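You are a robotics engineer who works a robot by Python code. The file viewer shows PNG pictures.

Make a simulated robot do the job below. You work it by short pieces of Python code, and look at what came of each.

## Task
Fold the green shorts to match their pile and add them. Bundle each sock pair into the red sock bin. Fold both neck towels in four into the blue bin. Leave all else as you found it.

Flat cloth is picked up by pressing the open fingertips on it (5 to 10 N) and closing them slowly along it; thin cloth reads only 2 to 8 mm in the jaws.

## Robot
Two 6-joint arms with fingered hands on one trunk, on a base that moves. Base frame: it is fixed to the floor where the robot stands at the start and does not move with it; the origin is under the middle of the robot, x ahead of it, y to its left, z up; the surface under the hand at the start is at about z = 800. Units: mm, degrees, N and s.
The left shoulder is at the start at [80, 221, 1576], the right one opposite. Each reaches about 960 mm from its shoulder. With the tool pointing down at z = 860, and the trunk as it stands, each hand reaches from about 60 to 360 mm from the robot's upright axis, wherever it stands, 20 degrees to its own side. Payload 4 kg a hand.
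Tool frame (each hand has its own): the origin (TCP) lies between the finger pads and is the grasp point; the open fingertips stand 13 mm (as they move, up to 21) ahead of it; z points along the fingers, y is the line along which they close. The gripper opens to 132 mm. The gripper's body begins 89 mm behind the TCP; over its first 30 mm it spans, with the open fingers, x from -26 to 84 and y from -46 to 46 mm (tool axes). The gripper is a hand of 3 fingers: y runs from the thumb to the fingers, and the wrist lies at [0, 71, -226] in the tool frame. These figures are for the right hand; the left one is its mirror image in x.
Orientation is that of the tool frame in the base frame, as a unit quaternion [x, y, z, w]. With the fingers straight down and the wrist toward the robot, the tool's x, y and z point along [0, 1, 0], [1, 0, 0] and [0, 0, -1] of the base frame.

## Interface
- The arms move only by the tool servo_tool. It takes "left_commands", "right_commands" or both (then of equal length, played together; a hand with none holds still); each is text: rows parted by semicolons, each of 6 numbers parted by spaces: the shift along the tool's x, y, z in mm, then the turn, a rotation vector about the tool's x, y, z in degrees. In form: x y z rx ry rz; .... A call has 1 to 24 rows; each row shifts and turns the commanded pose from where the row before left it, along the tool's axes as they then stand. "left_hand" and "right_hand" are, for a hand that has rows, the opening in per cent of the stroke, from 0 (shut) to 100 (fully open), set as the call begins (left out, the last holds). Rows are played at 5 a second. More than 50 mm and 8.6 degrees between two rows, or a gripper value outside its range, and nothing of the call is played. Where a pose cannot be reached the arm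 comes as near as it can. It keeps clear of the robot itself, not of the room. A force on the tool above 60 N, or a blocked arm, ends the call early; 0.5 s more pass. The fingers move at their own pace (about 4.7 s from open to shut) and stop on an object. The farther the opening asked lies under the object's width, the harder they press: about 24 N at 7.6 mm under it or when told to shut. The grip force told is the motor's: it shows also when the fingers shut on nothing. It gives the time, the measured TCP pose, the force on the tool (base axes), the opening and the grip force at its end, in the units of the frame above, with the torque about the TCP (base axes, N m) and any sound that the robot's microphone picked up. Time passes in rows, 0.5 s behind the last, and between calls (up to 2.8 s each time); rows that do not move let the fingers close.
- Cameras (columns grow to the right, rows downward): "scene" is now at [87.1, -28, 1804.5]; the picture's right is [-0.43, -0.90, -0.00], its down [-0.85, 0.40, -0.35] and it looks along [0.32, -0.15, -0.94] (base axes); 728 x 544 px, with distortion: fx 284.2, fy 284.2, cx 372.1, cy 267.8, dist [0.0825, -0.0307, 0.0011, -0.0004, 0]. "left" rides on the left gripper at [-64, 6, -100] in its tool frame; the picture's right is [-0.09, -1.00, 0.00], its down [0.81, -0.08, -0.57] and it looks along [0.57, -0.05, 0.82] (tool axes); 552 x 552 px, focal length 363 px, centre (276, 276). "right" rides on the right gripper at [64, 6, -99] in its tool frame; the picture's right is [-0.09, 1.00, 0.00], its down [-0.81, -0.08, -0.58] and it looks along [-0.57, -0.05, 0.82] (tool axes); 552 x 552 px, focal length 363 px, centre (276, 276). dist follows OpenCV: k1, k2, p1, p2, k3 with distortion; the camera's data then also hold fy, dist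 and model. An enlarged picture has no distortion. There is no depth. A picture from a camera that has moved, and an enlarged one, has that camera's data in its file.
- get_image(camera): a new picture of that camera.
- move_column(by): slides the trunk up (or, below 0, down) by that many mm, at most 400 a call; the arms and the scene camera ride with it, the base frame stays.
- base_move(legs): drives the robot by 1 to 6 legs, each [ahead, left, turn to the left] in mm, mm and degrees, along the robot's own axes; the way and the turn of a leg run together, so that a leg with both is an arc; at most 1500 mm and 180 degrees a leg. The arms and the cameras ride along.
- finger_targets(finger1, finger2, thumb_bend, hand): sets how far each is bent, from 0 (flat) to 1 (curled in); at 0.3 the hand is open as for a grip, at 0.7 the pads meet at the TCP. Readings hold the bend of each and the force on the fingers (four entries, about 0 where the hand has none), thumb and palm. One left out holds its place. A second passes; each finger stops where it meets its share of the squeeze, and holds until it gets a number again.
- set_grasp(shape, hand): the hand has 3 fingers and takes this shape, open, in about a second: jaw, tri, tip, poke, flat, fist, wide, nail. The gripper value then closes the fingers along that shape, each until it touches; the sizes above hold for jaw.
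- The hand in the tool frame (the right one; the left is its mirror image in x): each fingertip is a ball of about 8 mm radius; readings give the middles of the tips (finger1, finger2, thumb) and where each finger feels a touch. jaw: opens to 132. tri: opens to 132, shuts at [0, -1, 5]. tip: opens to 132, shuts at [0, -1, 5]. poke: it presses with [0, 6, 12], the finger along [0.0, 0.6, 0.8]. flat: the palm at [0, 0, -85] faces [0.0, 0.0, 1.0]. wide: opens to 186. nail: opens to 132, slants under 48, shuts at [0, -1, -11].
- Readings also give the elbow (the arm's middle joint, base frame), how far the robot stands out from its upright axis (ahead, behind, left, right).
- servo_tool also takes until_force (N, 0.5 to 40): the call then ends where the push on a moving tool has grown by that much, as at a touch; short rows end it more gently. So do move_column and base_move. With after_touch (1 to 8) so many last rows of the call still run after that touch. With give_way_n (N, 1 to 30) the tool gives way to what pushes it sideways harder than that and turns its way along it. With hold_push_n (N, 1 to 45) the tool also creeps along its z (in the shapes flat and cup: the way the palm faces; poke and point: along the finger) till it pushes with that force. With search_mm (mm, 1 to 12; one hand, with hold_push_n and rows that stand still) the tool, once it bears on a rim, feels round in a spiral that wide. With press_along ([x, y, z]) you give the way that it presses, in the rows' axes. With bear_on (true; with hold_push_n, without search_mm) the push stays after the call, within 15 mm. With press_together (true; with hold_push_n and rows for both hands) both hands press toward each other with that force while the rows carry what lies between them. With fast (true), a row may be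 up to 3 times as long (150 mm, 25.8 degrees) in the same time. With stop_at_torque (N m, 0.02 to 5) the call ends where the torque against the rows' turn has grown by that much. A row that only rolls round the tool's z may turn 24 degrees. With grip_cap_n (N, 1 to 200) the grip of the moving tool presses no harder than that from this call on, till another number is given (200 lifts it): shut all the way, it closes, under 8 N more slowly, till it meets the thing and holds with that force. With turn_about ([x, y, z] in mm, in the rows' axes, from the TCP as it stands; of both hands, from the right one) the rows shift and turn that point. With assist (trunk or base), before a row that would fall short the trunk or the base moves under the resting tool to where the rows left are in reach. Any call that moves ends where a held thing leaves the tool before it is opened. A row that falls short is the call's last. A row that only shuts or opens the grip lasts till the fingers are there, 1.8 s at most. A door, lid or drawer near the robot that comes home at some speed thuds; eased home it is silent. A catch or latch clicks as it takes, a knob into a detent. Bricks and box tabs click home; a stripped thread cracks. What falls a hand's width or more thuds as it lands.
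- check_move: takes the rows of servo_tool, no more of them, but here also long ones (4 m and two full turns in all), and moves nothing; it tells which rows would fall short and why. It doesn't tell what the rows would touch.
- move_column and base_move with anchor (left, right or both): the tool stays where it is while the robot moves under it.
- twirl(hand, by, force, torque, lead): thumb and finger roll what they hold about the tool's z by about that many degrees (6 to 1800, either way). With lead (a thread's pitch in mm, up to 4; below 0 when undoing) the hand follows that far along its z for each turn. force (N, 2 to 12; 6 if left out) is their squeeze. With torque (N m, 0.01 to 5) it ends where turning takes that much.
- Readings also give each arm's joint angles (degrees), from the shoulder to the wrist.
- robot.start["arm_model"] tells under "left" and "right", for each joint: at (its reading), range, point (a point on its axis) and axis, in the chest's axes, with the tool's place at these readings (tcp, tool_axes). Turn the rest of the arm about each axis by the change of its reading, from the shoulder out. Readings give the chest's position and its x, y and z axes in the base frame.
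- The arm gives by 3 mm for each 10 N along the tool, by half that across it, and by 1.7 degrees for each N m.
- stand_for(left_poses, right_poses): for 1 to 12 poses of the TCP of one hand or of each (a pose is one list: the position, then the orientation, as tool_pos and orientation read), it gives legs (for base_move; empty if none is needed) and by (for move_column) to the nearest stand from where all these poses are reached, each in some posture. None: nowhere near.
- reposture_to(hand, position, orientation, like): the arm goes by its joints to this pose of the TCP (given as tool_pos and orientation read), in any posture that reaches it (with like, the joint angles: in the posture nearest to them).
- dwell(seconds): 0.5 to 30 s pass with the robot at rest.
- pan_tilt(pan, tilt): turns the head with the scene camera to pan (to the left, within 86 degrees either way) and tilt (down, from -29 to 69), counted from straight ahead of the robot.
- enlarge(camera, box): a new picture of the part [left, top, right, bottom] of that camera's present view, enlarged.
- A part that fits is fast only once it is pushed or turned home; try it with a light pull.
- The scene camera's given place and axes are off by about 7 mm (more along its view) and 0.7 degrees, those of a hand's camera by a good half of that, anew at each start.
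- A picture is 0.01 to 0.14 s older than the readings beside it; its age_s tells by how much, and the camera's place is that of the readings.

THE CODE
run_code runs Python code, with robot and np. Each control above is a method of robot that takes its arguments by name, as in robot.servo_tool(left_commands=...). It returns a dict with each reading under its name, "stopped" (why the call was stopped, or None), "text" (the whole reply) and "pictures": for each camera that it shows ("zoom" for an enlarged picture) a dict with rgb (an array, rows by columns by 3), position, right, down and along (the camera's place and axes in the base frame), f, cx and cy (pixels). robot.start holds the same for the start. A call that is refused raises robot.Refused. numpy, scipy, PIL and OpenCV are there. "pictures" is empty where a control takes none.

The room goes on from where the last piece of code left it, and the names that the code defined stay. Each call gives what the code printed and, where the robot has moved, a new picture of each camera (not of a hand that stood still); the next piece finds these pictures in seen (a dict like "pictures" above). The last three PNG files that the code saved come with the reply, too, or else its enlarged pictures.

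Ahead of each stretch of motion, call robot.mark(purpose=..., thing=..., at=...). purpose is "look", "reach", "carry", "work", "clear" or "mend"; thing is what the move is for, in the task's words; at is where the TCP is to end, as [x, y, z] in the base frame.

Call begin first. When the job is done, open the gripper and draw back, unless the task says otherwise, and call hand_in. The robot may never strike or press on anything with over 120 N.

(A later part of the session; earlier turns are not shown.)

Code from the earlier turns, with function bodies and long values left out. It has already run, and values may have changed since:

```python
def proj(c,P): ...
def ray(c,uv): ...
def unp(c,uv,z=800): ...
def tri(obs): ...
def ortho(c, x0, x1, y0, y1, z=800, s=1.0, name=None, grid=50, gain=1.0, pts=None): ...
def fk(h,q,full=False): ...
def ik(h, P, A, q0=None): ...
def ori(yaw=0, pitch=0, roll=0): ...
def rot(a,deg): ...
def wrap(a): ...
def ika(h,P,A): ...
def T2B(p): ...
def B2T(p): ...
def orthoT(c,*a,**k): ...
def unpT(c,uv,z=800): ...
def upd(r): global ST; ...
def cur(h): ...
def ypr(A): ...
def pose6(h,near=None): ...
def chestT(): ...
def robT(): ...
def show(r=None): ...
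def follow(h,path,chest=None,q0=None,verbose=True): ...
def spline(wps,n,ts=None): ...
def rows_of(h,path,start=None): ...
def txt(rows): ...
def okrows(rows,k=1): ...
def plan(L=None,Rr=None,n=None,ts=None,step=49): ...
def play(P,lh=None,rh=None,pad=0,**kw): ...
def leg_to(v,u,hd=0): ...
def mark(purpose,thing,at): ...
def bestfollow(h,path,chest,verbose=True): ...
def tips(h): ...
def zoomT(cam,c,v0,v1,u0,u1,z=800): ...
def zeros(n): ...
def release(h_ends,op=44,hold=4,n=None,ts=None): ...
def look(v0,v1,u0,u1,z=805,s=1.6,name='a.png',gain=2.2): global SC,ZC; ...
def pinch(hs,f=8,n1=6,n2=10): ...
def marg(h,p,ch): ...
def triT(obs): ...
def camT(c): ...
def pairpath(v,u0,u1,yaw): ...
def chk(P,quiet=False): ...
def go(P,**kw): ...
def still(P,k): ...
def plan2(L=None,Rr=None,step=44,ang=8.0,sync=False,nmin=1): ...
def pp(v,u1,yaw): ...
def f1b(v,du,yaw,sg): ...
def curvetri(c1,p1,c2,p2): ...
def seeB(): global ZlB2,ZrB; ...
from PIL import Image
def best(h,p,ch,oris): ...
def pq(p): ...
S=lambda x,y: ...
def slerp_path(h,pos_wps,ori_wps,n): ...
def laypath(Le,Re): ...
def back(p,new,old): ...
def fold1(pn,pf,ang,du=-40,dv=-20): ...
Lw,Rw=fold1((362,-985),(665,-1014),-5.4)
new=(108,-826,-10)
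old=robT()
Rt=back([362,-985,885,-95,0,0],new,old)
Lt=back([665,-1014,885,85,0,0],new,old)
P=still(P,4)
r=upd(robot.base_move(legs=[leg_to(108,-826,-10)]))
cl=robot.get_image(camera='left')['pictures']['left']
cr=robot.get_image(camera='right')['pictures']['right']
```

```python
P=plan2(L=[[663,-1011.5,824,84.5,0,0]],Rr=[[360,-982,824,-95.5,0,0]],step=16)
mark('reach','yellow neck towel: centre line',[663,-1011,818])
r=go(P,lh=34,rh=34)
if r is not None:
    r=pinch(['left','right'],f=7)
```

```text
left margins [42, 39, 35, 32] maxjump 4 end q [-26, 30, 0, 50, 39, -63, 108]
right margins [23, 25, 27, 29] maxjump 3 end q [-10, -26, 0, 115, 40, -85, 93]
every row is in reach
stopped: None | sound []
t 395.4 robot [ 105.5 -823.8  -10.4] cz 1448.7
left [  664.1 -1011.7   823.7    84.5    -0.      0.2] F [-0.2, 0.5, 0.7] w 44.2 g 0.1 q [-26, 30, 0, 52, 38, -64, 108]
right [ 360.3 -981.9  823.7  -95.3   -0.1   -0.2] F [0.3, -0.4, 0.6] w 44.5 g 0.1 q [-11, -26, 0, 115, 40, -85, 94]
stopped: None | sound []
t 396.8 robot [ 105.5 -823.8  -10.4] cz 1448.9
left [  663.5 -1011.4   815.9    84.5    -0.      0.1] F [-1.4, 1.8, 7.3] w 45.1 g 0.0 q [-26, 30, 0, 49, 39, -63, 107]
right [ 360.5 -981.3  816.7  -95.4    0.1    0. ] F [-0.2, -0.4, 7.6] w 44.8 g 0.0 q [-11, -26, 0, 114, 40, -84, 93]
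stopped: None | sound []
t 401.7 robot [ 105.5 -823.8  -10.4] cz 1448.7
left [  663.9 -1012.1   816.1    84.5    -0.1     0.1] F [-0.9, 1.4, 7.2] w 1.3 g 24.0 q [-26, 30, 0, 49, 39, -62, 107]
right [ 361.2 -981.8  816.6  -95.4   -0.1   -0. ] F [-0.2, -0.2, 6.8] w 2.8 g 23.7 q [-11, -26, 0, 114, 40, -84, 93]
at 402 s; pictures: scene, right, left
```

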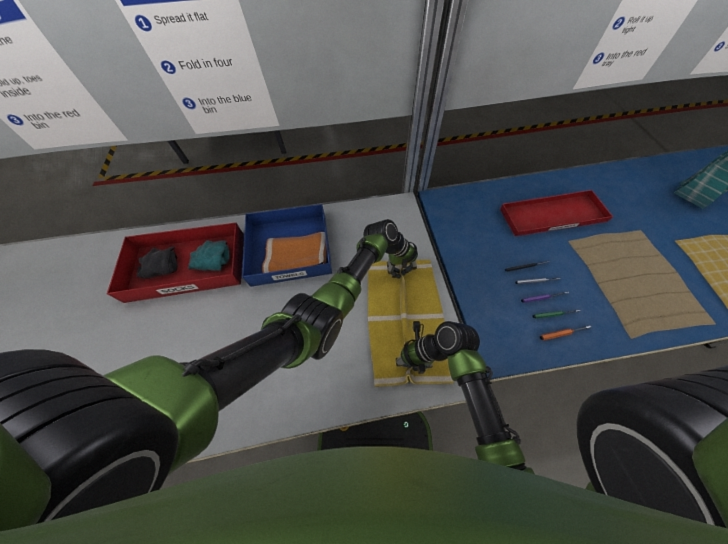

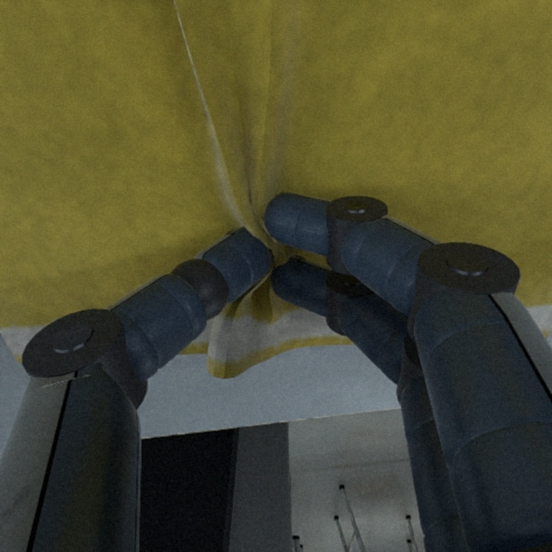

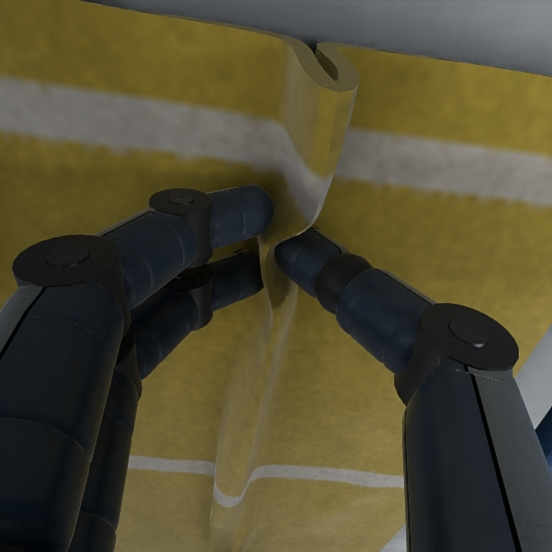

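```python
look(270,760,-1200,-800,z=805,s=2,gain=1.7,name='b.png')
Lw,Rw=fold1((361,-982),(664,-1012),-5.5)
P=plan2(L=Lw[1:3],Rr=Rw[1:3],sync=True,step=26)
mark('work','yellow neck towel: first fold',Rw[2])
r=go(P)
zs=robot.enlarge(camera='scene',box=[340,210,500,400])['pictures']['zoom']
Image.fromarray(np.clip(zs['rgb'].astype(float)*1.6,0,255).astype(np.uint8)).resize((zs['rgb'].shape[1]*3//2,zs['rgb'].shape[0]*3//2)).save('a.png')
```

```text
left margins [36, 42, 45, 44, 44, 44] maxjump 6 end q [-22, 22, 0, 77, 60, -70, 110]
right margins [28, 24, 20, 16, 12, 8] maxjump 5 end q [-27, -24, 0, 137, 15, -106, 117]
every row is in reach
stopped: None | sound []
t 403.7 robot [ 105.5 -823.8  -10.4] cz 1448.6
left [  645.5 -1051.4   952.1    84.6   -24.8    -0.1] F [-1.7, 1.0, 0.2] w 1.3 g 23.8 q [-22, 21, 0, 78, 59, -70, 110]
right [  342.9 -1021.7   952.    -95.7    25.1     0.2] F [-0.2, 0.0, -0.4] w 2.4 g 24.3 q [-28, -25, 0, 137, 14, -105, 119]
at 404 s; pictures: scene, right, left, b.png, a.png
```

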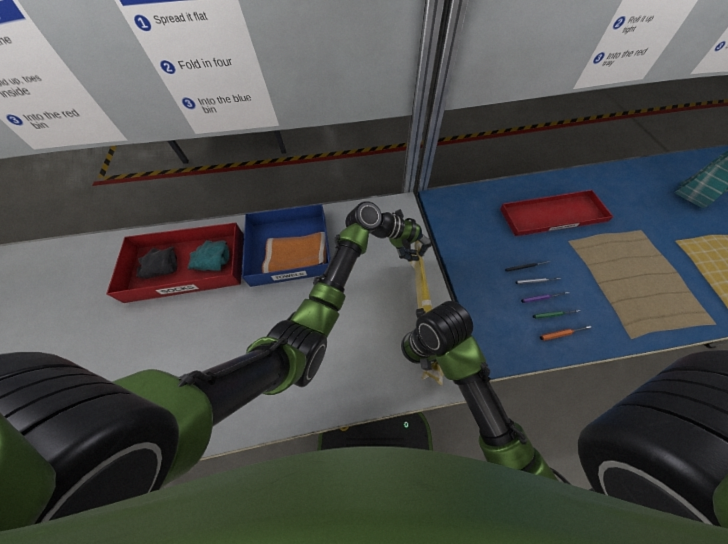

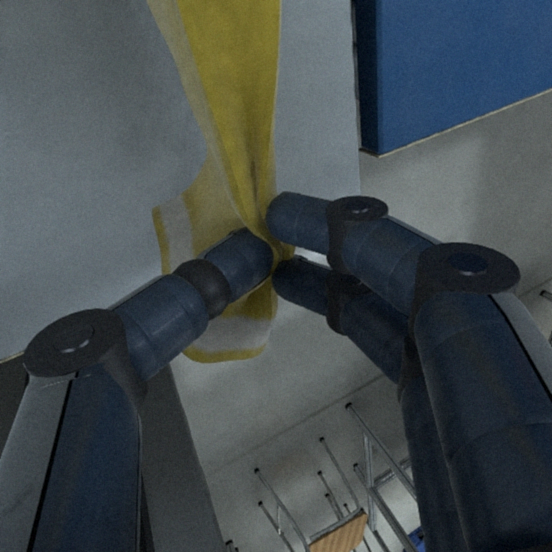

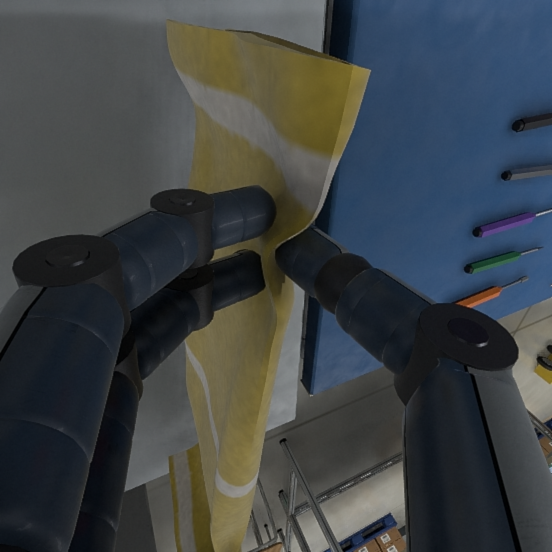

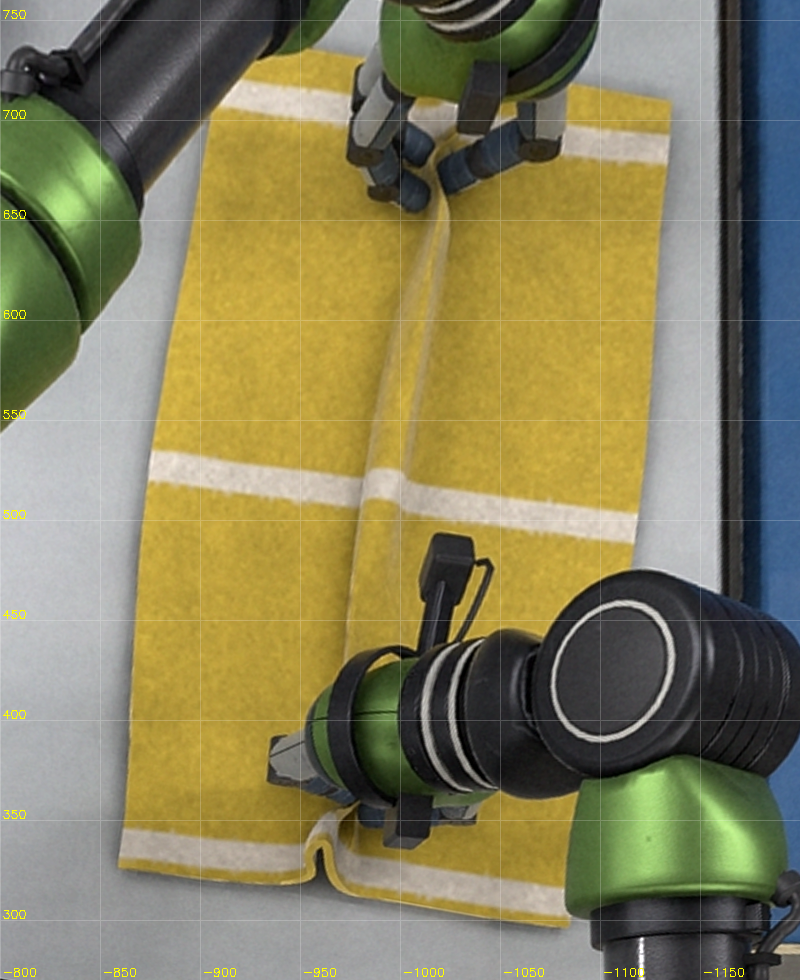

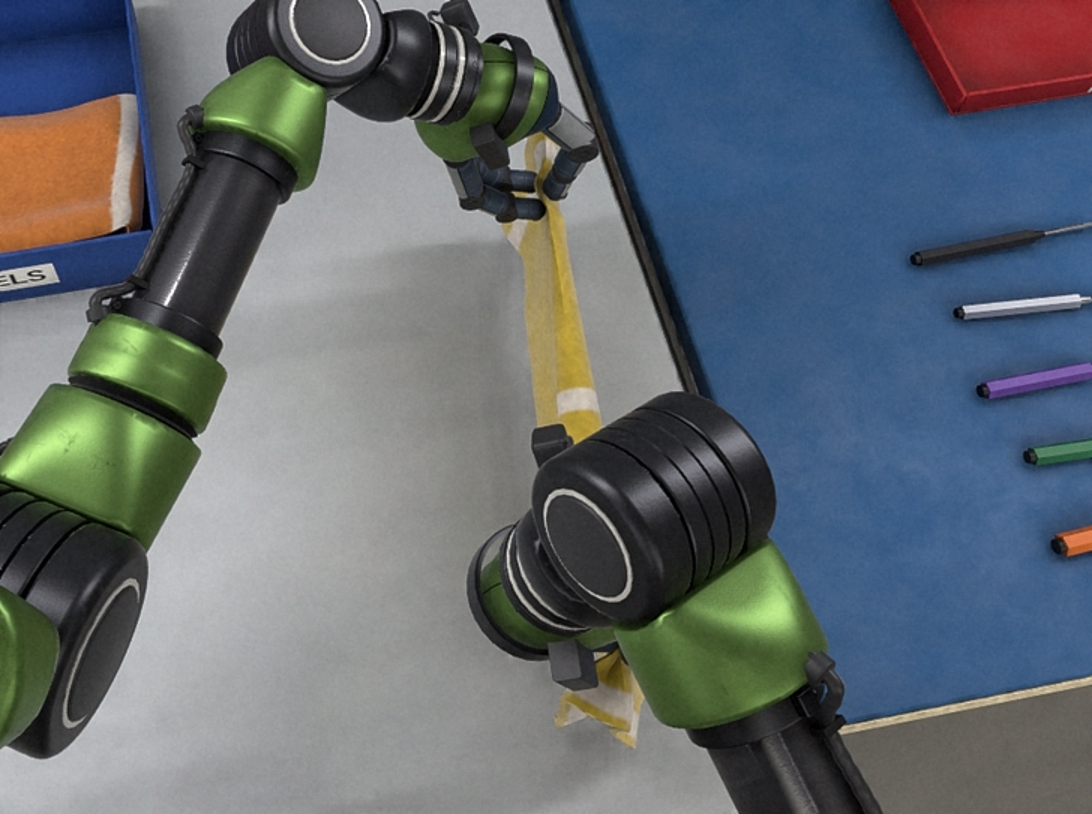

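```python
P=plan2(L=Lw[3:],Rr=Rw[3:],sync=True,step=26)
mark('work','yellow neck towel: first fold',Rw[-1])
r=go(P)
look(250,760,-1100,-700,z=809,s=2,gain=1.7,name='b.png')
```

```text
left margins [43, 41, 39, 37, 35, 33, 30, 28, 26, 23] maxjump 6 end q [8, 19, 0, 48, 84, -91, 67]
right margins [9, 9, 9, 9, 10, 12, 14, 16, 18, 19] maxjump 8 end q [-67, 5, 0, 84, -2, -94, 153]
right hand would fall short: row 10 (row 10: the arm would meet the other arm; short by 17.0 mm and 1.0 degrees; the last pose is in reach with the trunk moved by 50.0 mm; with assist the robot looks for a place from which the rows are in reach)
NOT PLAYED
at 404 s; pictures: scene, b.png
```

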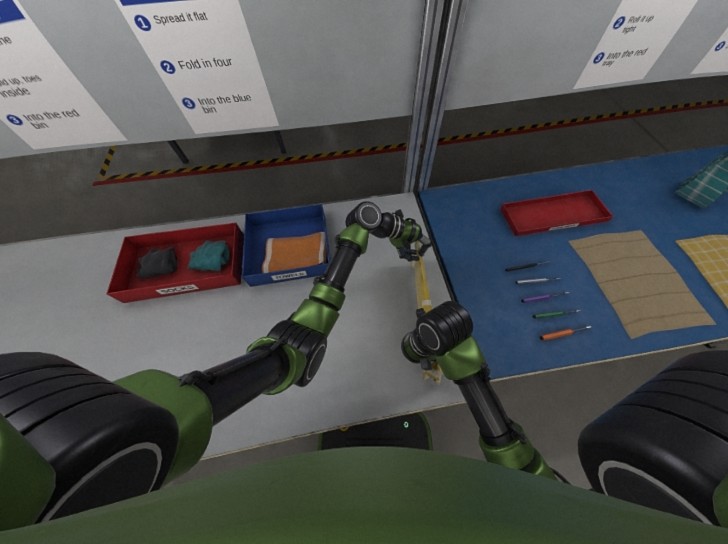

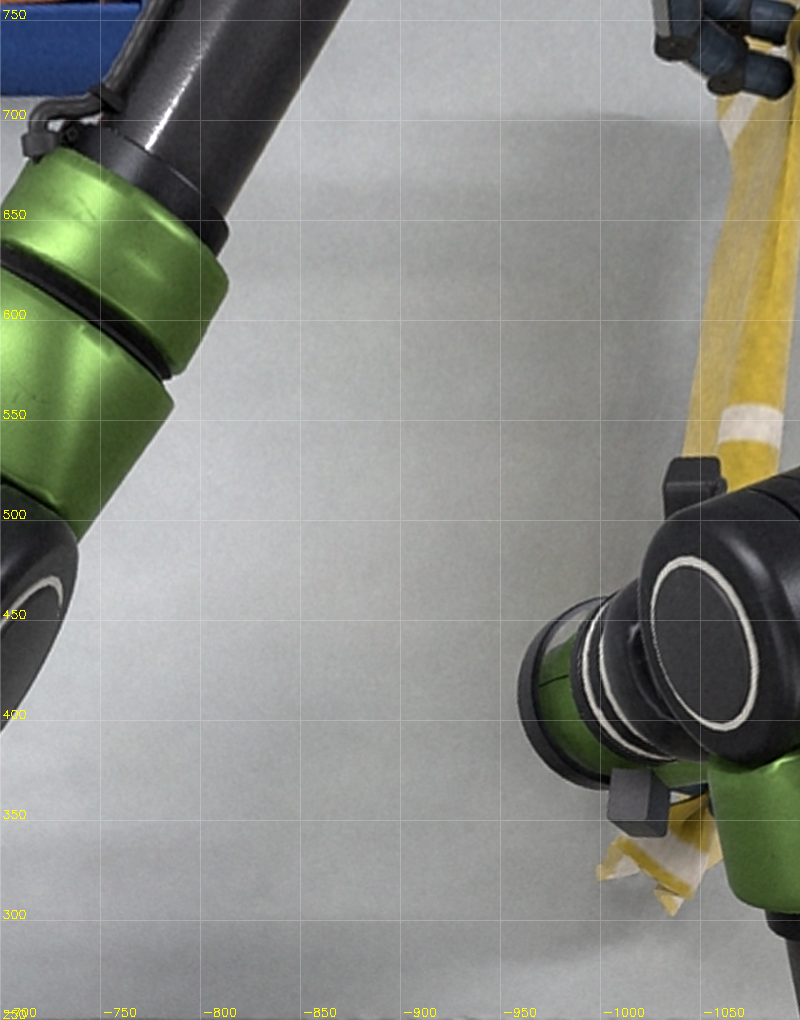

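```python
def trail(end,pr,pl=45,ang=-5.5):
    e=np.array([-np.sin(np.radians(ang)),np.cos(np.radians(ang))])
    pn=np.array(Rw[2][:2]); pf=np.array(Lw[2][:2])
    prof=[(58,938,0.4),(110,905,0.7),(end-38,858,0.9),(end,830,1)]
    return ([[*(pf+e*s),z,90+ang,-25-(pl-25)*k,0] for s,z,k in prof],[[*(pn+e*s),z,-90+ang,25+(pr-25)*k,0] for s,z,k in prof])
for end,pr in [(200,40),(195,36),(185,40)]:
    L_,R_=trail(end,pr); P=plan2(L=L_,Rr=R_,sync=True,step=26); print(end,pr); ok=chk(P,quiet=True)
    if ok: break
if ok:
    r=play(P); show(r)
    look(250,760,-1100,-700,z=809,s=2,gain=1.7,name='b.png')
```

```text
200 40
every row is in reach
stopped: None | sound []
t 408.7 robot [ 105.5 -823.8  -10.4] cz 1448.6
left [ 666.4 -851.8  829.4   84.7  -45.2    0.4] F [-2.1, 0.7, 1.3] w 1.2 g 23.9 q [7, 20, 0, 47, 84, -91, 67]
right [ 362.5 -821.5  830.2  -95.4   39.9   -0.3] F [-0.2, 0.0, 0.5] w 2.3 g 24.0 q [-65, 2, 0, 90, 0, -92, 151]
at 409 s; pictures: scene, right, left, b.png
```

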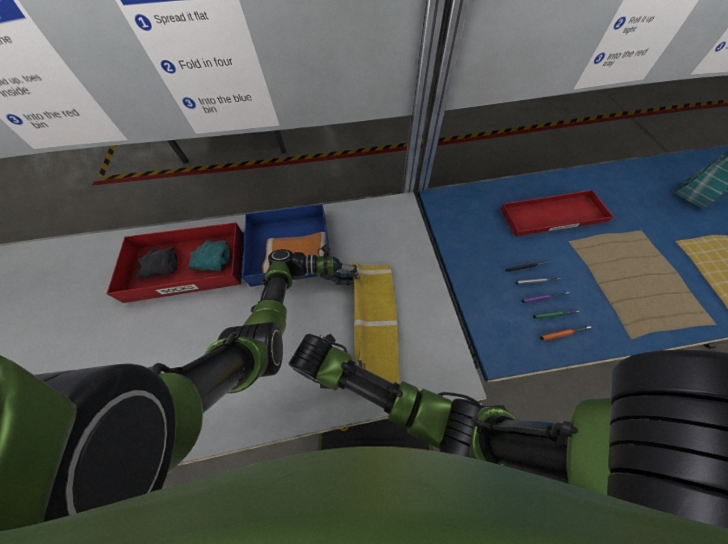

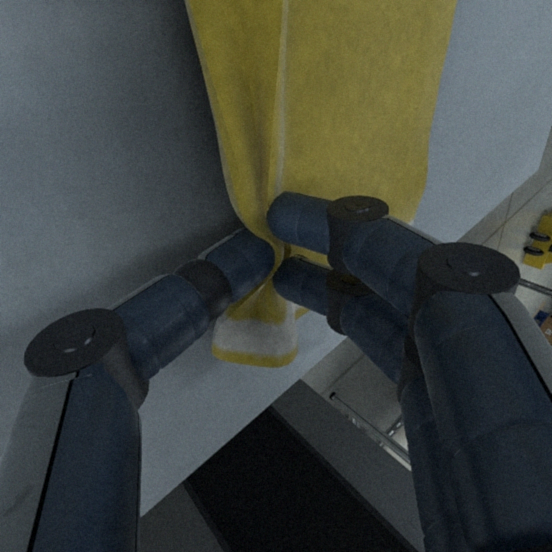

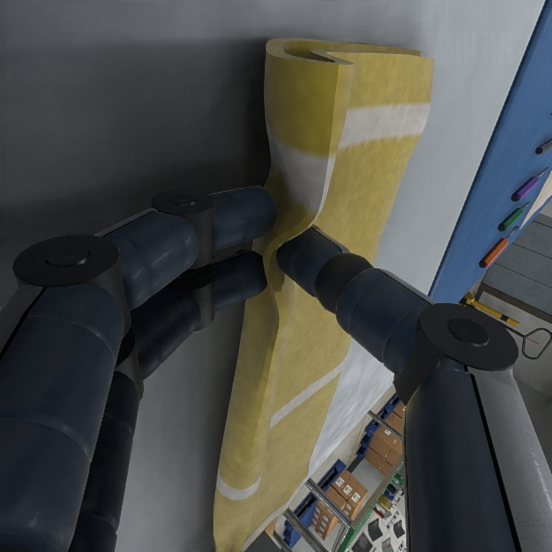

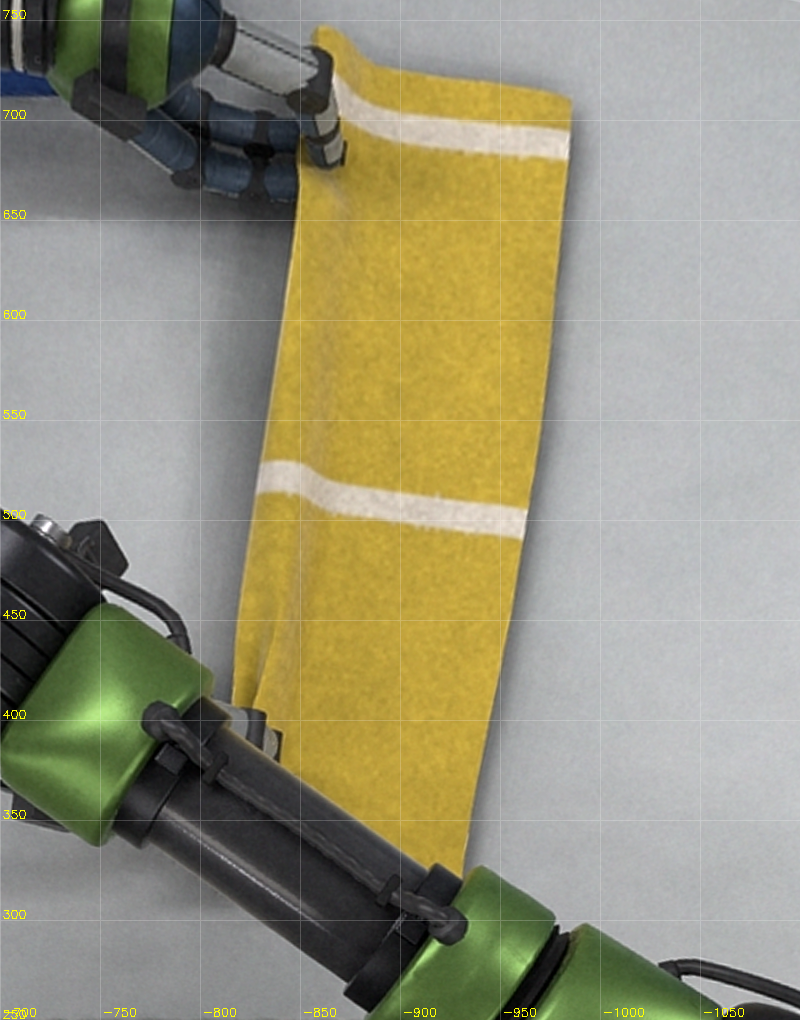

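```python
c,C=chestT(); ch=[c[0],c[1],c[2],-10.4]
trailL=lambda y,s:[[812,-446,1050,y,25*s,0],[812,-520,1036,y,28*s,0],[814,-600,975,y,30*s,0],[816,-660,910,y,32*s,0],[816,-700,890,y,33*s,0],[816,-720,892,y,34*s,0]]
A_=[[507,-895,824,-6,0,0],[507,-893,890,-3,2,0],[565,-850,985,20,8,-6],[655,-730,1075,52,12,-12],[745,-570,1088,76,18,-10],[806,-440,1080,90,25,0]]+trailL(90,1)
B_=[[507,-895,824,174,0,0],[507,-893,890,177,0,0],[565,-850,985,195,-4,0],[655,-730,1075,225,-10,0],[745,-570,1088,252,-19,0],[806,-440,1080,270,-25,0]]+trailL(270,-1)
for cz in (1449,1400,1350):
    ch[2]=cz
    for W in (A_,B_): bestfollow('left',np.vstack([W[:1],spline(W,30)]),ch)
```

```text
left margins [-7, -12, -15, -17, -17, -16, -16, -16, -16, -16, -16, -16, -15, -14, -14, -13, -11, -10, -8, -6, -4, 0, 1, 2, 5, 9, 14, 19, 25, 28, 22] maxjump 9 end q [-6, 43, 0, 40, 6, -81, 105]
left margins [43, 41, 37, 32, 28, 24, 20, 17, 14, 11, 10, 10, 11, 11, 12, 13, 14, 15, 16, 17, 18, 19, 16, 13, 12, 12, 12, 7, -99, -99, -99] maxjump 18 end q [-8, 48, 0, 26, -67, -101, -68]
left margins [-14, -19, -22, -23, -23, -23, -22, -22, -22, -22, -22, -21, -21, -20, -19, -18, -17, -16, -14, -12, -10, -5, -4, -3, -1, 2, 6, 11, 16, 21, 24] maxjump 9 end q [-6, 41, 0, 52, 6, -91, 106]
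left margins [39, 35, 30, 25, 21, 17, 13, 10, 8, 6, 5, 5, 6, 7, 8, 9, 11, 12, 13, 14, 15, 16, 13, 11, 10, 9, 8, 9, 10, -99, -99] maxjump 16 end q [-10, 49, 0, 28, -67, -104, -71]
left margins [-21, -26, -29, -30, -29, -28, -28, -28, -27, -27, -27, -26, -26, -25, -25, -24, -22, -21, -19, -17, -15, -11, -10, -9, -7, -3, 0, 4, 9, 13, 15] maxjump 9 end q [-6, 41, 0, 60, 6, -99, 107]
left margins [33, 28, 23, 17, 13, 10, 7, 4, 2, 0, 0, 1, 2, 3, 5, 6, 8, 9, 11, 12, 13, 13, 11, 9, 7, 7, 6, 6, 6, 6, -99] maxjump 14 end q [-13, 50, 0, 31, -68, -108, -73]
at 409 s; pictures: none, as the robot has not moved
```

```python
W2=[[507,-895,824,-185,0,0],[507,-893,885,-183,0,0],[560,-885,985,-165,-3,0],[665,-870,1070,-130,3,3],[765,-850,1085,-102,14,3],[812,-836,1072,-90,20,0],
    [818,-826,1050,-90,22,0],[818,-760,1036,-90,25,0],[818,-682,975,-90,28,0],[818,-622,915,-90,31,0],[818,-585,893,-90,33,0],[818,-568,892,-90,34,0]]
for ch in ([131,-568,1320,0],[131,-568,1380,0],[131,-540,1400,0],[128,-540,1449,8],[128,-500,1449,10]):
    print(ch); bestfollow('right',np.vstack([W2[:1],spline(W2,30)]),ch)
```

```text
[131, -568, 1320, 0]
right margins [10, 9, 8, 5, 5, 6, 6, 2, 0, -3, -5, -7, -8, -10, -11, -12, -13, -13, -14, -13, -11, -8, -7, -5, -2, 1, 5, 9, 14, 19, 18] maxjump 10 end q [-25, 56, 0, 37, 6, -90, 115]
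[131, -568, 1380, 0]
right margins [12, 12, 12, 12, 11, 11, 12, 12, 8, 4, 2, 0, -2, -3, -5, -6, -7, -8, -8, -8, -5, -2, -1, 1, 4, 8, 13, 18, 23, 16, -99] maxjump 12 end q [-22, 52, 0, 35, 7, -84, 112]
[131, -540, 1400, 0]
right margins [19, 18, 18, 16, 15, 15, 16, 14, 10, 6, 3, 1, 0, -2, -3, -5, -6, -6, -7, -6, -3, -1, 0, 2, 5, 10, 14, 19, 24, 18, -2] maxjump 21 end q [-23, 60, 0, 15, 6, -72, 111]
[128, -540, 1449, 8]
right margins [29, 27, 25, 21, 19, 18, 18, 19, 15, 11, 8, 5, 2, 0, 0, -2, -3, -4, -5, -4, -1, 1, 2, 4, 8, 12, 17, 22, 27, 22, 8] maxjump 14 end q [-15, 49, 0, 27, 6, -74, 111]
[128, -500, 1449, 10]
right margins [37, 33, 28, 24, 22, 21, 21, 16, 12, 9, 5, 3, 0, -1, -2, -4, -5, -6, -6, -6, -3, 0, 0, 2, 6, 10, 14, 19, 24, 29, 24] maxjump 8 end q [-9, 41, 0, 43, 6, -82, 108]
at 409 s; pictures: none, as the robot has not moved
```

```python
W2=[[507,-895,824,-185,0,0],[507,-893,885,-183,0,0],[560,-885,985,-165,-6,0],[665,-870,1068,-130,-10,3],[765,-850,1080,-102,-8,3],[812,-836,1070,-90,-4,0],
    [818,-826,1050,-90,0,0],[818,-760,1036,-90,8,0],[818,-682,975,-90,20,0],[818,-622,915,-90,29,0],[818,-585,893,-90,33,0],[818,-568,892,-90,34,0]]
for ch in ([116,-510,1449,10],[116,-490,1449,10],[116,-530,1449,12],[131,-440,1449,0]):
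    print(ch); bestfollow('right',np.vstack([W2[:1],spline(W2,30)]),ch)
c,C=chestT()
# release and retreat
Lr=[[667,-835,850,85,-44,0],[640,-770,920,90,-32,0],[560,-640,950,100,-15,0]]
Rr_=[[363,-804,850,-95,39,0],[385,-815,890,-105,25,0],[470,-875,900,-135,8,0]]
P=still(plan2(L=Lr,Rr=Rr_,step=36),4); chk(P)
```

```text
[116, -510, 1449, 10]
right margins [34, 32, 28, 24, 22, 21, 21, 21, 18, 15, 12, 10, 8, 6, 4, 2, 0, 0, -2, -3, 0, 0, 2, 4, 7, 11, 16, 21, 26, 25, 15] maxjump 10 end q [-10, 46, 0, 34, 6, -77, 109]
[116, -490, 1449, 10]
right margins [37, 35, 30, 26, 24, 23, 23, 20, 17, 14, 11, 9, 7, 5, 3, 1, 0, -1, -3, -4, -1, 0, 1, 3, 7, 11, 15, 20, 25, 28, 20] maxjump 9 end q [-8, 44, 0, 38, 6, -80, 107]
[116, -530, 1449, 12]
right margins [32, 30, 26, 22, 20, 19, 19, 20, 18, 15, 13, 10, 8, 6, 4, 2, 0, 0, -2, -3, -1, 0, 2, 4, 7, 11, 16, 20, 26, 26, 16] maxjump 10 end q [-9, 46, 0, 34, 6, -78, 110]
[131, -440, 1449, 0]
right margins [38, 36, 35, 32, 30, 27, 23, 20, 17, 14, 11, 9, 7, 5, 3, 2, 0, 0, -1, -1, 1, 2, 3, 5, 8, 12, 17, 22, 27, 20, 11] maxjump 11 end q [-14, 48, 0, 29, 6, -76, 103]
left margins [24, 24, 24, 24, 22, 22, 20, 18, 16, 13, 10, 7] maxjump 13 end q [28, -6, 0, 116, 58, -107, 102]
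right margins [21, 21, 21, 21, 20, 20, 19, 18, 16, 15, 12, 10] maxjump 8 end q [-37, -7, 0, 113, 10, -76, 162]
every row is in reach
at 409 s; pictures: scene
```

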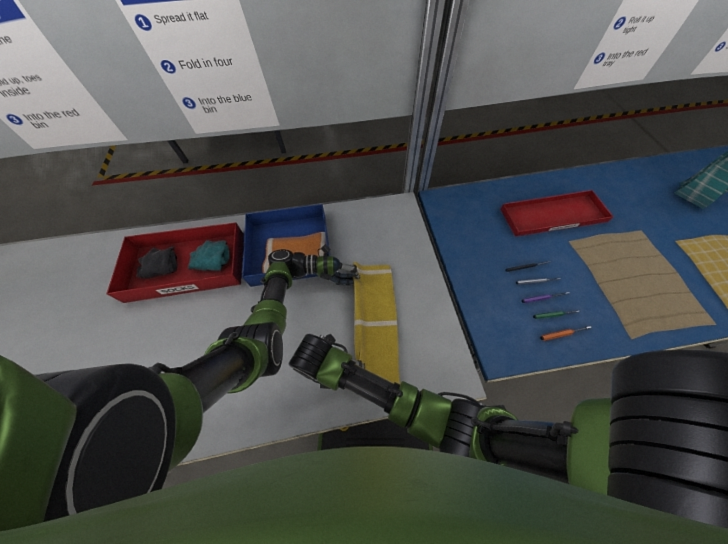

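```python
def w2(pt,ro,v=815):
  return [[507,-895,824,-185,0,0],[507,-893,885,-183,0,0],[560,-885,985,-167,-8,0],[665,-870,1066,-135,-20,ro],[765,-850,1076,-105,pt,ro],[v-4,-836,1066,-92,pt,ro],
    [v,-824,1048,-90,pt+3,ro*.7],[v,-760,1034,-90,pt*0.5+2,ro*.5],[v,-682,975,-90,10,0],[v,-622,915,-90,27,0],[v,-585,893,-90,33,0],[v,-568,892,-90,34,0]]
for pt,ro in [(-25,0),(-25,5),(-15,8)]:
  for ch in ([116,-525,1449,12],[116,-545,1449,15]):
    W2=w2(pt,ro); print(pt,ro,ch); bestfollow('right',np.vstack([W2[:1],spline(W2,30)]),ch)
```

```text
-25 0 [116, -525, 1449, 12]
right margins [33, 31, 26, 22, 20, 19, 19, 20, 21, 19, 16, 14, 12, 10, 8, 6, 4, 2, 0, -1, 0, 2, 4, 6, 9, 12, 15, 20, 24, 29, 19] maxjump 11 end q [-9, 44, 0, 38, 6, -79, 110]
-25 0 [116, -545, 1449, 15]
right margins [32, 30, 24, 20, 18, 17, 17, 17, 19, 19, 17, 14, 13, 11, 8, 6, 4, 2, 0, -1, 0, 2, 3, 6, 8, 11, 15, 19, 24, 29, 22] maxjump 10 end q [-7, 42, 0, 40, 6, -80, 112]
-25 5 [116, -525, 1449, 12]
right margins [33, 31, 26, 22, 20, 19, 19, 19, 20, 21, 19, 18, 16, 13, 11, 9, 7, 4, 2, 1, 1, 3, 4, 6, 9, 12, 15, 19, 24, 29, 19] maxjump 10 end q [-9, 44, 0, 38, 6, -79, 110]
-25 5 [116, -545, 1449, 15]
right margins [32, 30, 24, 20, 18, 17, 16, 17, 18, 19, 20, 18, 16, 14, 11, 9, 7, 4, 2, 0, 1, 3, 4, 6, 8, 11, 15, 19, 24, 29, 22] maxjump 10 end q [-7, 42, 0, 40, 6, -80, 112]
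-15 8 [116, -525, 1449, 12]
right margins [33, 31, 26, 22, 20, 19, 19, 19, 19, 20, 22, 20, 18, 15, 12, 9, 7, 5, 3, 2, 1, 2, 4, 6, 9, 12, 16, 20, 24, 29, 19] maxjump 10 end q [-9, 44, 0, 38, 6, -79, 110]
-15 8 [116, -545, 1449, 15]
right margins [32, 30, 25, 20, 18, 17, 16, 16, 17, 18, 20, 21, 18, 15, 12, 9, 7, 5, 3, 1, 1, 2, 4, 6, 8, 12, 15, 19, 24, 30, 22] maxjump 10 end q [-7, 42, 0, 40, 6, -80, 112]
at 409 s; pictures: none, as the robot has not moved
```

```python
Lr=[[667,-835,850,85,-44,0],[645,-780,910,90,-34,0],[585,-670,935,100,-20,0]]
Rr_=[[363,-804,850,-95,39,0],[385,-815,888,-105,25,0],[470,-875,900,-133,6,0]]
P=still(plan2(L=Lr,Rr=Rr_,step=34),4)
mark('clear','yellow neck towel: let go of the first fold',Rr_[-1])
r=go(P,lh=21,rh=21)
look(250,760,-1100,-700,z=809,s=2,gain=1.7,name='b.png')
```

```text
left margins [24, 24, 24, 24, 23, 22, 22, 21, 19, 17, 15, 13] maxjump 12 end q [25, -5, 0, 109, 62, -101, 101]
right margins [21, 21, 21, 21, 20, 20, 19, 18, 17, 16, 15, 13] maxjump 7 end q [-36, -8, 0, 114, 12, -74, 159]
every row is in reach
stopped: None | sound []
t 412.4 robot [ 105.5 -823.8  -10.4] cz 1448.7
left [ 583.8 -671.4  934.8  100.1  -20.2   -0.3] F [0.0, 0.4, 0.5] w 28.4 g 0.1 q [25, -5, 0, 110, 62, -101, 100]
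right [ 469.4 -874.9  899.8 -132.8    6.1   -0. ] F [0.7, 0.6, 0.0] w 28.8 g 0.1 q [-37, -8, 0, 114, 12, -74, 160]
at 412 s; pictures: scene, right, left, b.png
```

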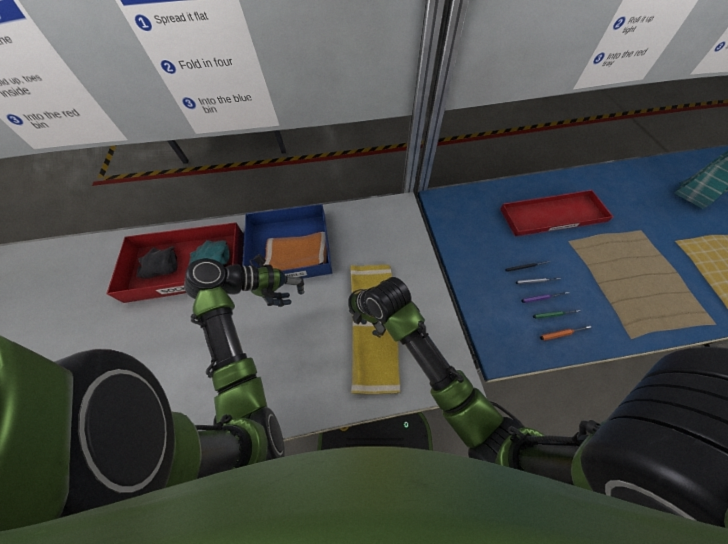

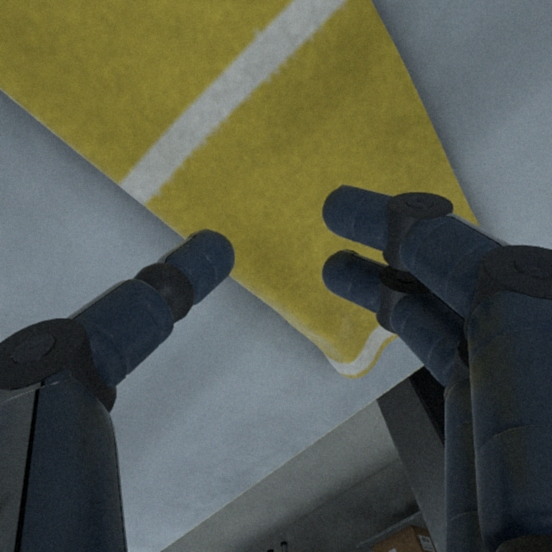

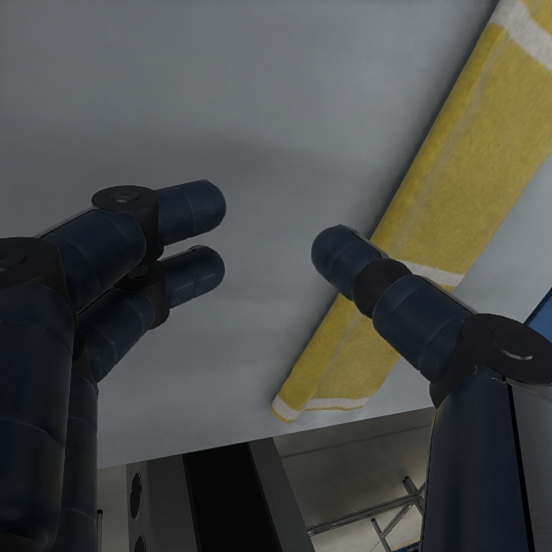

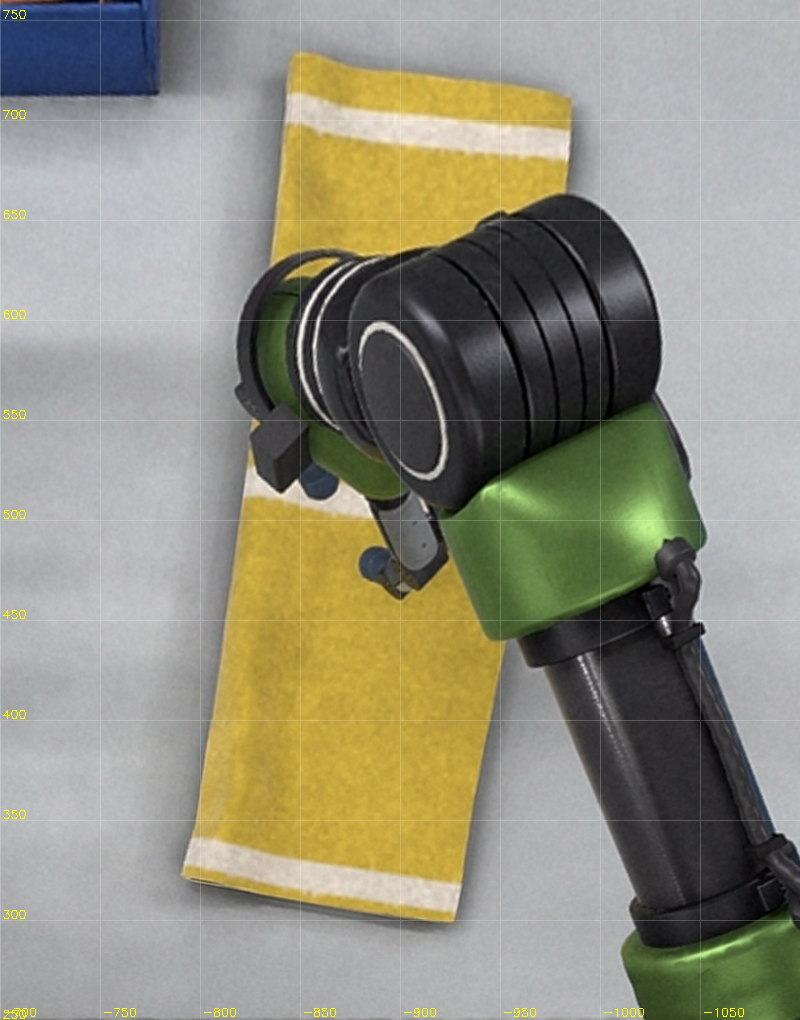

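```python
crA=robot.get_image(camera='right')['pictures']['right']
a=robT(); b=np.array([106,-525,12.])
print([marg('right',pose6('right'),[*(a+(b-a)*t)[:2]+np.array([8+50*t*(1-t),0]),1449,(a+(b-a)*t)[2]]) for t in np.linspace(0,1,7)])
mark('reach','yellow neck towel: middle of the strip',pose6('right'))
r=upd(robot.base_move(legs=[leg_to(106,-525,12)],anchor='right')); show(r)
look(250,760,-1100,-700,z=809,s=2,gain=1.7,name='b.png')
cr=robot.get_image(camera='right')['pictures']['right']
orthoT(cr,250,760,-1100,-700,z=810,s=2,name='r.png',gain=1.8)
```

```text
[12, 20, 23, 21, 20, 19, 12]
stopped: None | sound []
t 418.9 robot [ 104.3 -526.7   12.5] cz 1448.7
left [ 486.4 -202.5  934.9  122.8  -20.1   -0.2] F [-0.8, 0.6, 0.6] w 28.4 g 0.1 q [25, -5, 0, 110, 62, -102, 100]
right [ 470.6 -874.9  899.8 -132.5    6.2    0.4] F [0.9, 0.3, 0.2] w 28.8 g 0.0 q [54, -16, 0, 121, 35, -102, 99]
at 419 s; pictures: scene, left, b.png, r.png
```

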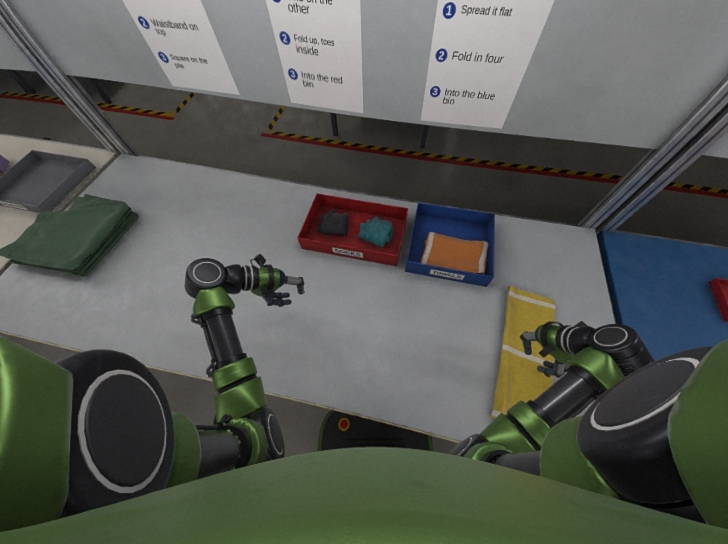

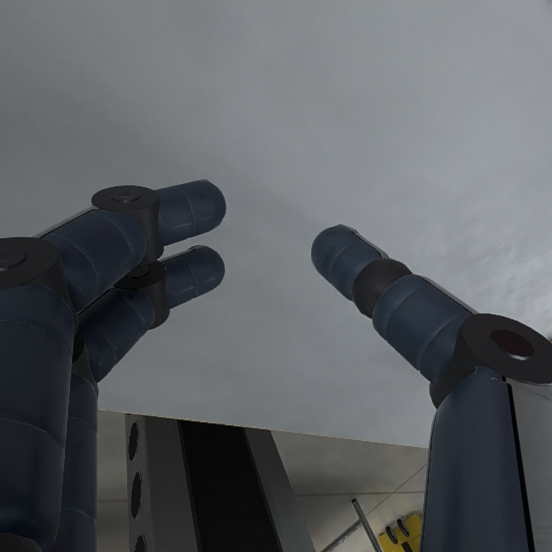

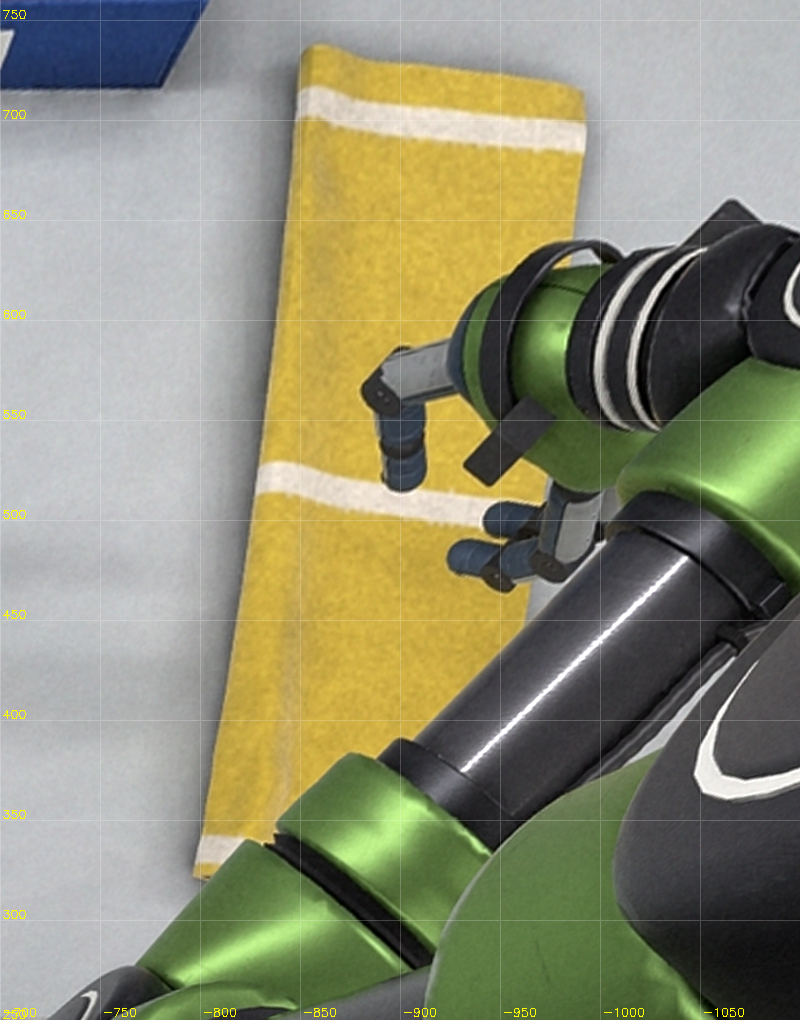

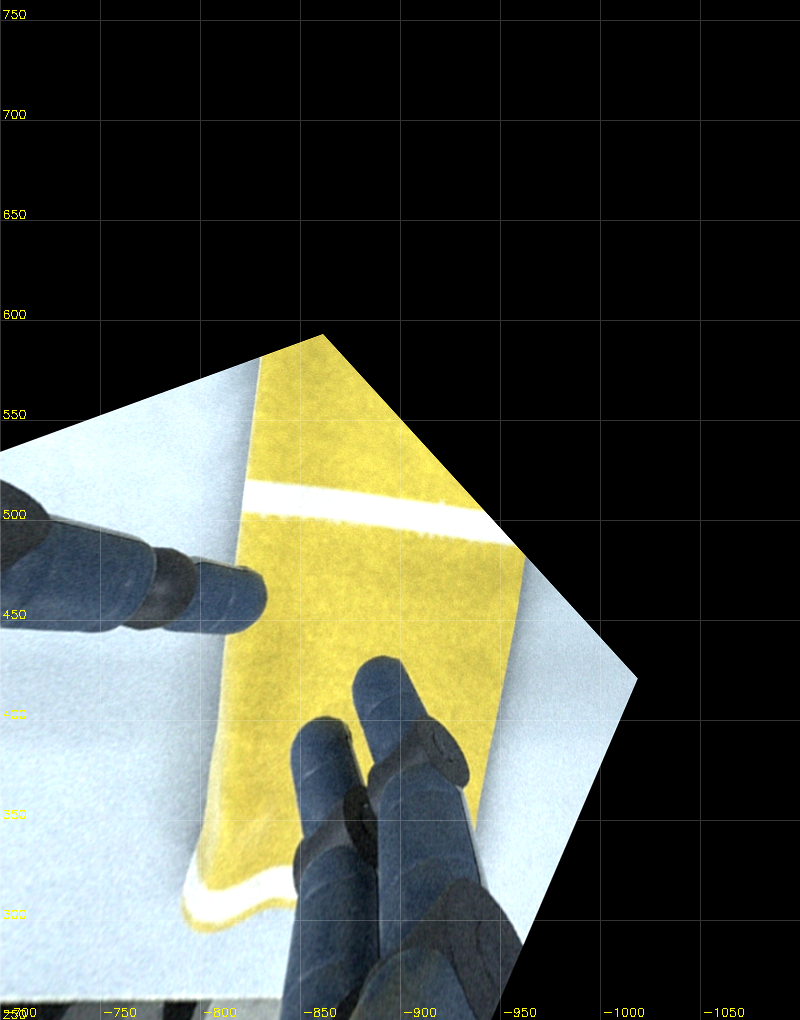

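```python
P=plan2(Rr=[[498,-888,875,-168,2,0],[511,-893.5,846,-186,0,0],[512,-894,827,-187.5,0,0]],step=20)
mark('reach','yellow neck towel: middle of the strip',[512,-894,822])
r=go(P,rh=38)
if r is not None:
    cr=robot.get_image(camera='right')['pictures']['right']
    orthoT(cr,400,620,-1000,-780,z=811,s=4,name='r.png',gain=1.8)
```

```text
right margins [18, 23, 28, 29, 30, 32, 28, 27] maxjump 7 end q [50, -17, 0, 109, 22, -57, 144]
every row is in reach
stopped: None | sound []
t 420.9 robot [ 104.3 -526.8   12.5] cz 1448.7
left [ 486.6 -202.9  934.9  122.8  -20.1   -0.2] F [-0.6, 0.6, 0.7] w 28.4 g 0.1 q [25, -5, 0, 110, 62, -102, 100]
right [ 512.5 -894.4  827.2  172.5   -0.     0. ] F [0.2, 0.7, 0.5] w 49.8 g 0.0 q [50, -18, 0, 110, 22, -58, 144]
at 421 s; pictures: scene, right, r.png
```

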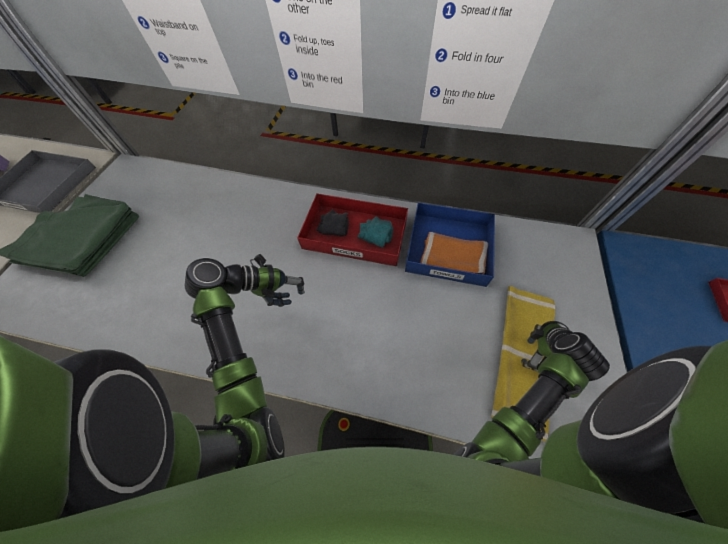

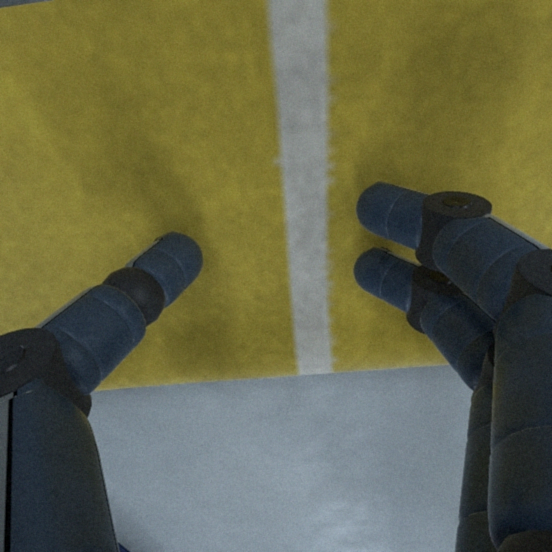

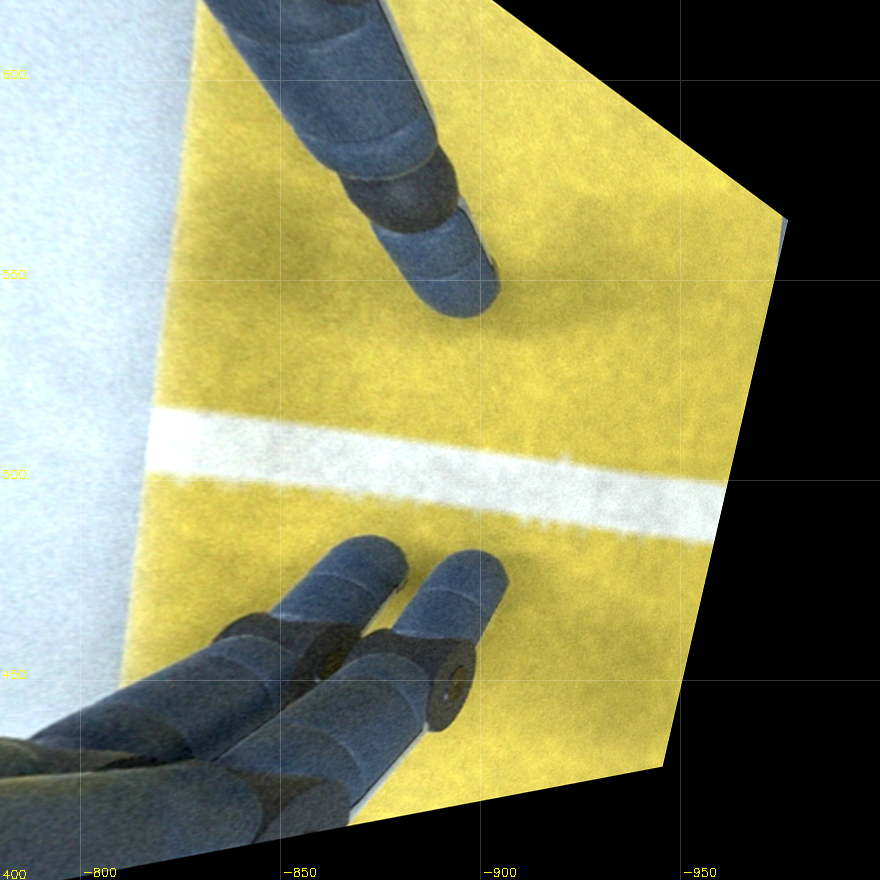

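```python
P=plan2(Rr=[[508,-893.5,824.5,-187.5,0,0]],step=20)
r=play(P)
r=pinch(['right'],f=8)
look(250,760,-1100,-700,z=809,s=2,gain=1.7,name='b.png')
```

```text
stopped: None | sound []
t 423.2 robot [ 104.3 -526.8   12.5] cz 1448.7
left [ 486.  -202.4  934.9  122.8  -20.1   -0.2] F [-0.6, 0.5, 0.8] w 28.4 g 0.0 q [25, -5, 0, 110, 62, -101, 100]
right [ 508.  -893.2  819.   172.5   -0.     0.2] F [-0.2, 0.7, 7.6] w 50.4 g 0.0 q [50, -18, 0, 109, 23, -56, 143]
stopped: None | sound []
t 428.0 robot [ 104.3 -526.8   12.5] cz 1448.7
left [ 486.1 -202.4  935.   122.8  -20.1   -0.2] F [-0.6, 0.4, 0.5] w 28.4 g 0.1 q [25, -5, 0, 110, 62, -102, 100]
right [ 507.7 -893.5  818.9  172.5   -0.1    0.1] F [0.0, 1.2, 7.1] w 5.0 g 24.2 q [50, -18, 0, 109, 23, -56, 143]
at 428 s; pictures: scene, right, b.png
```

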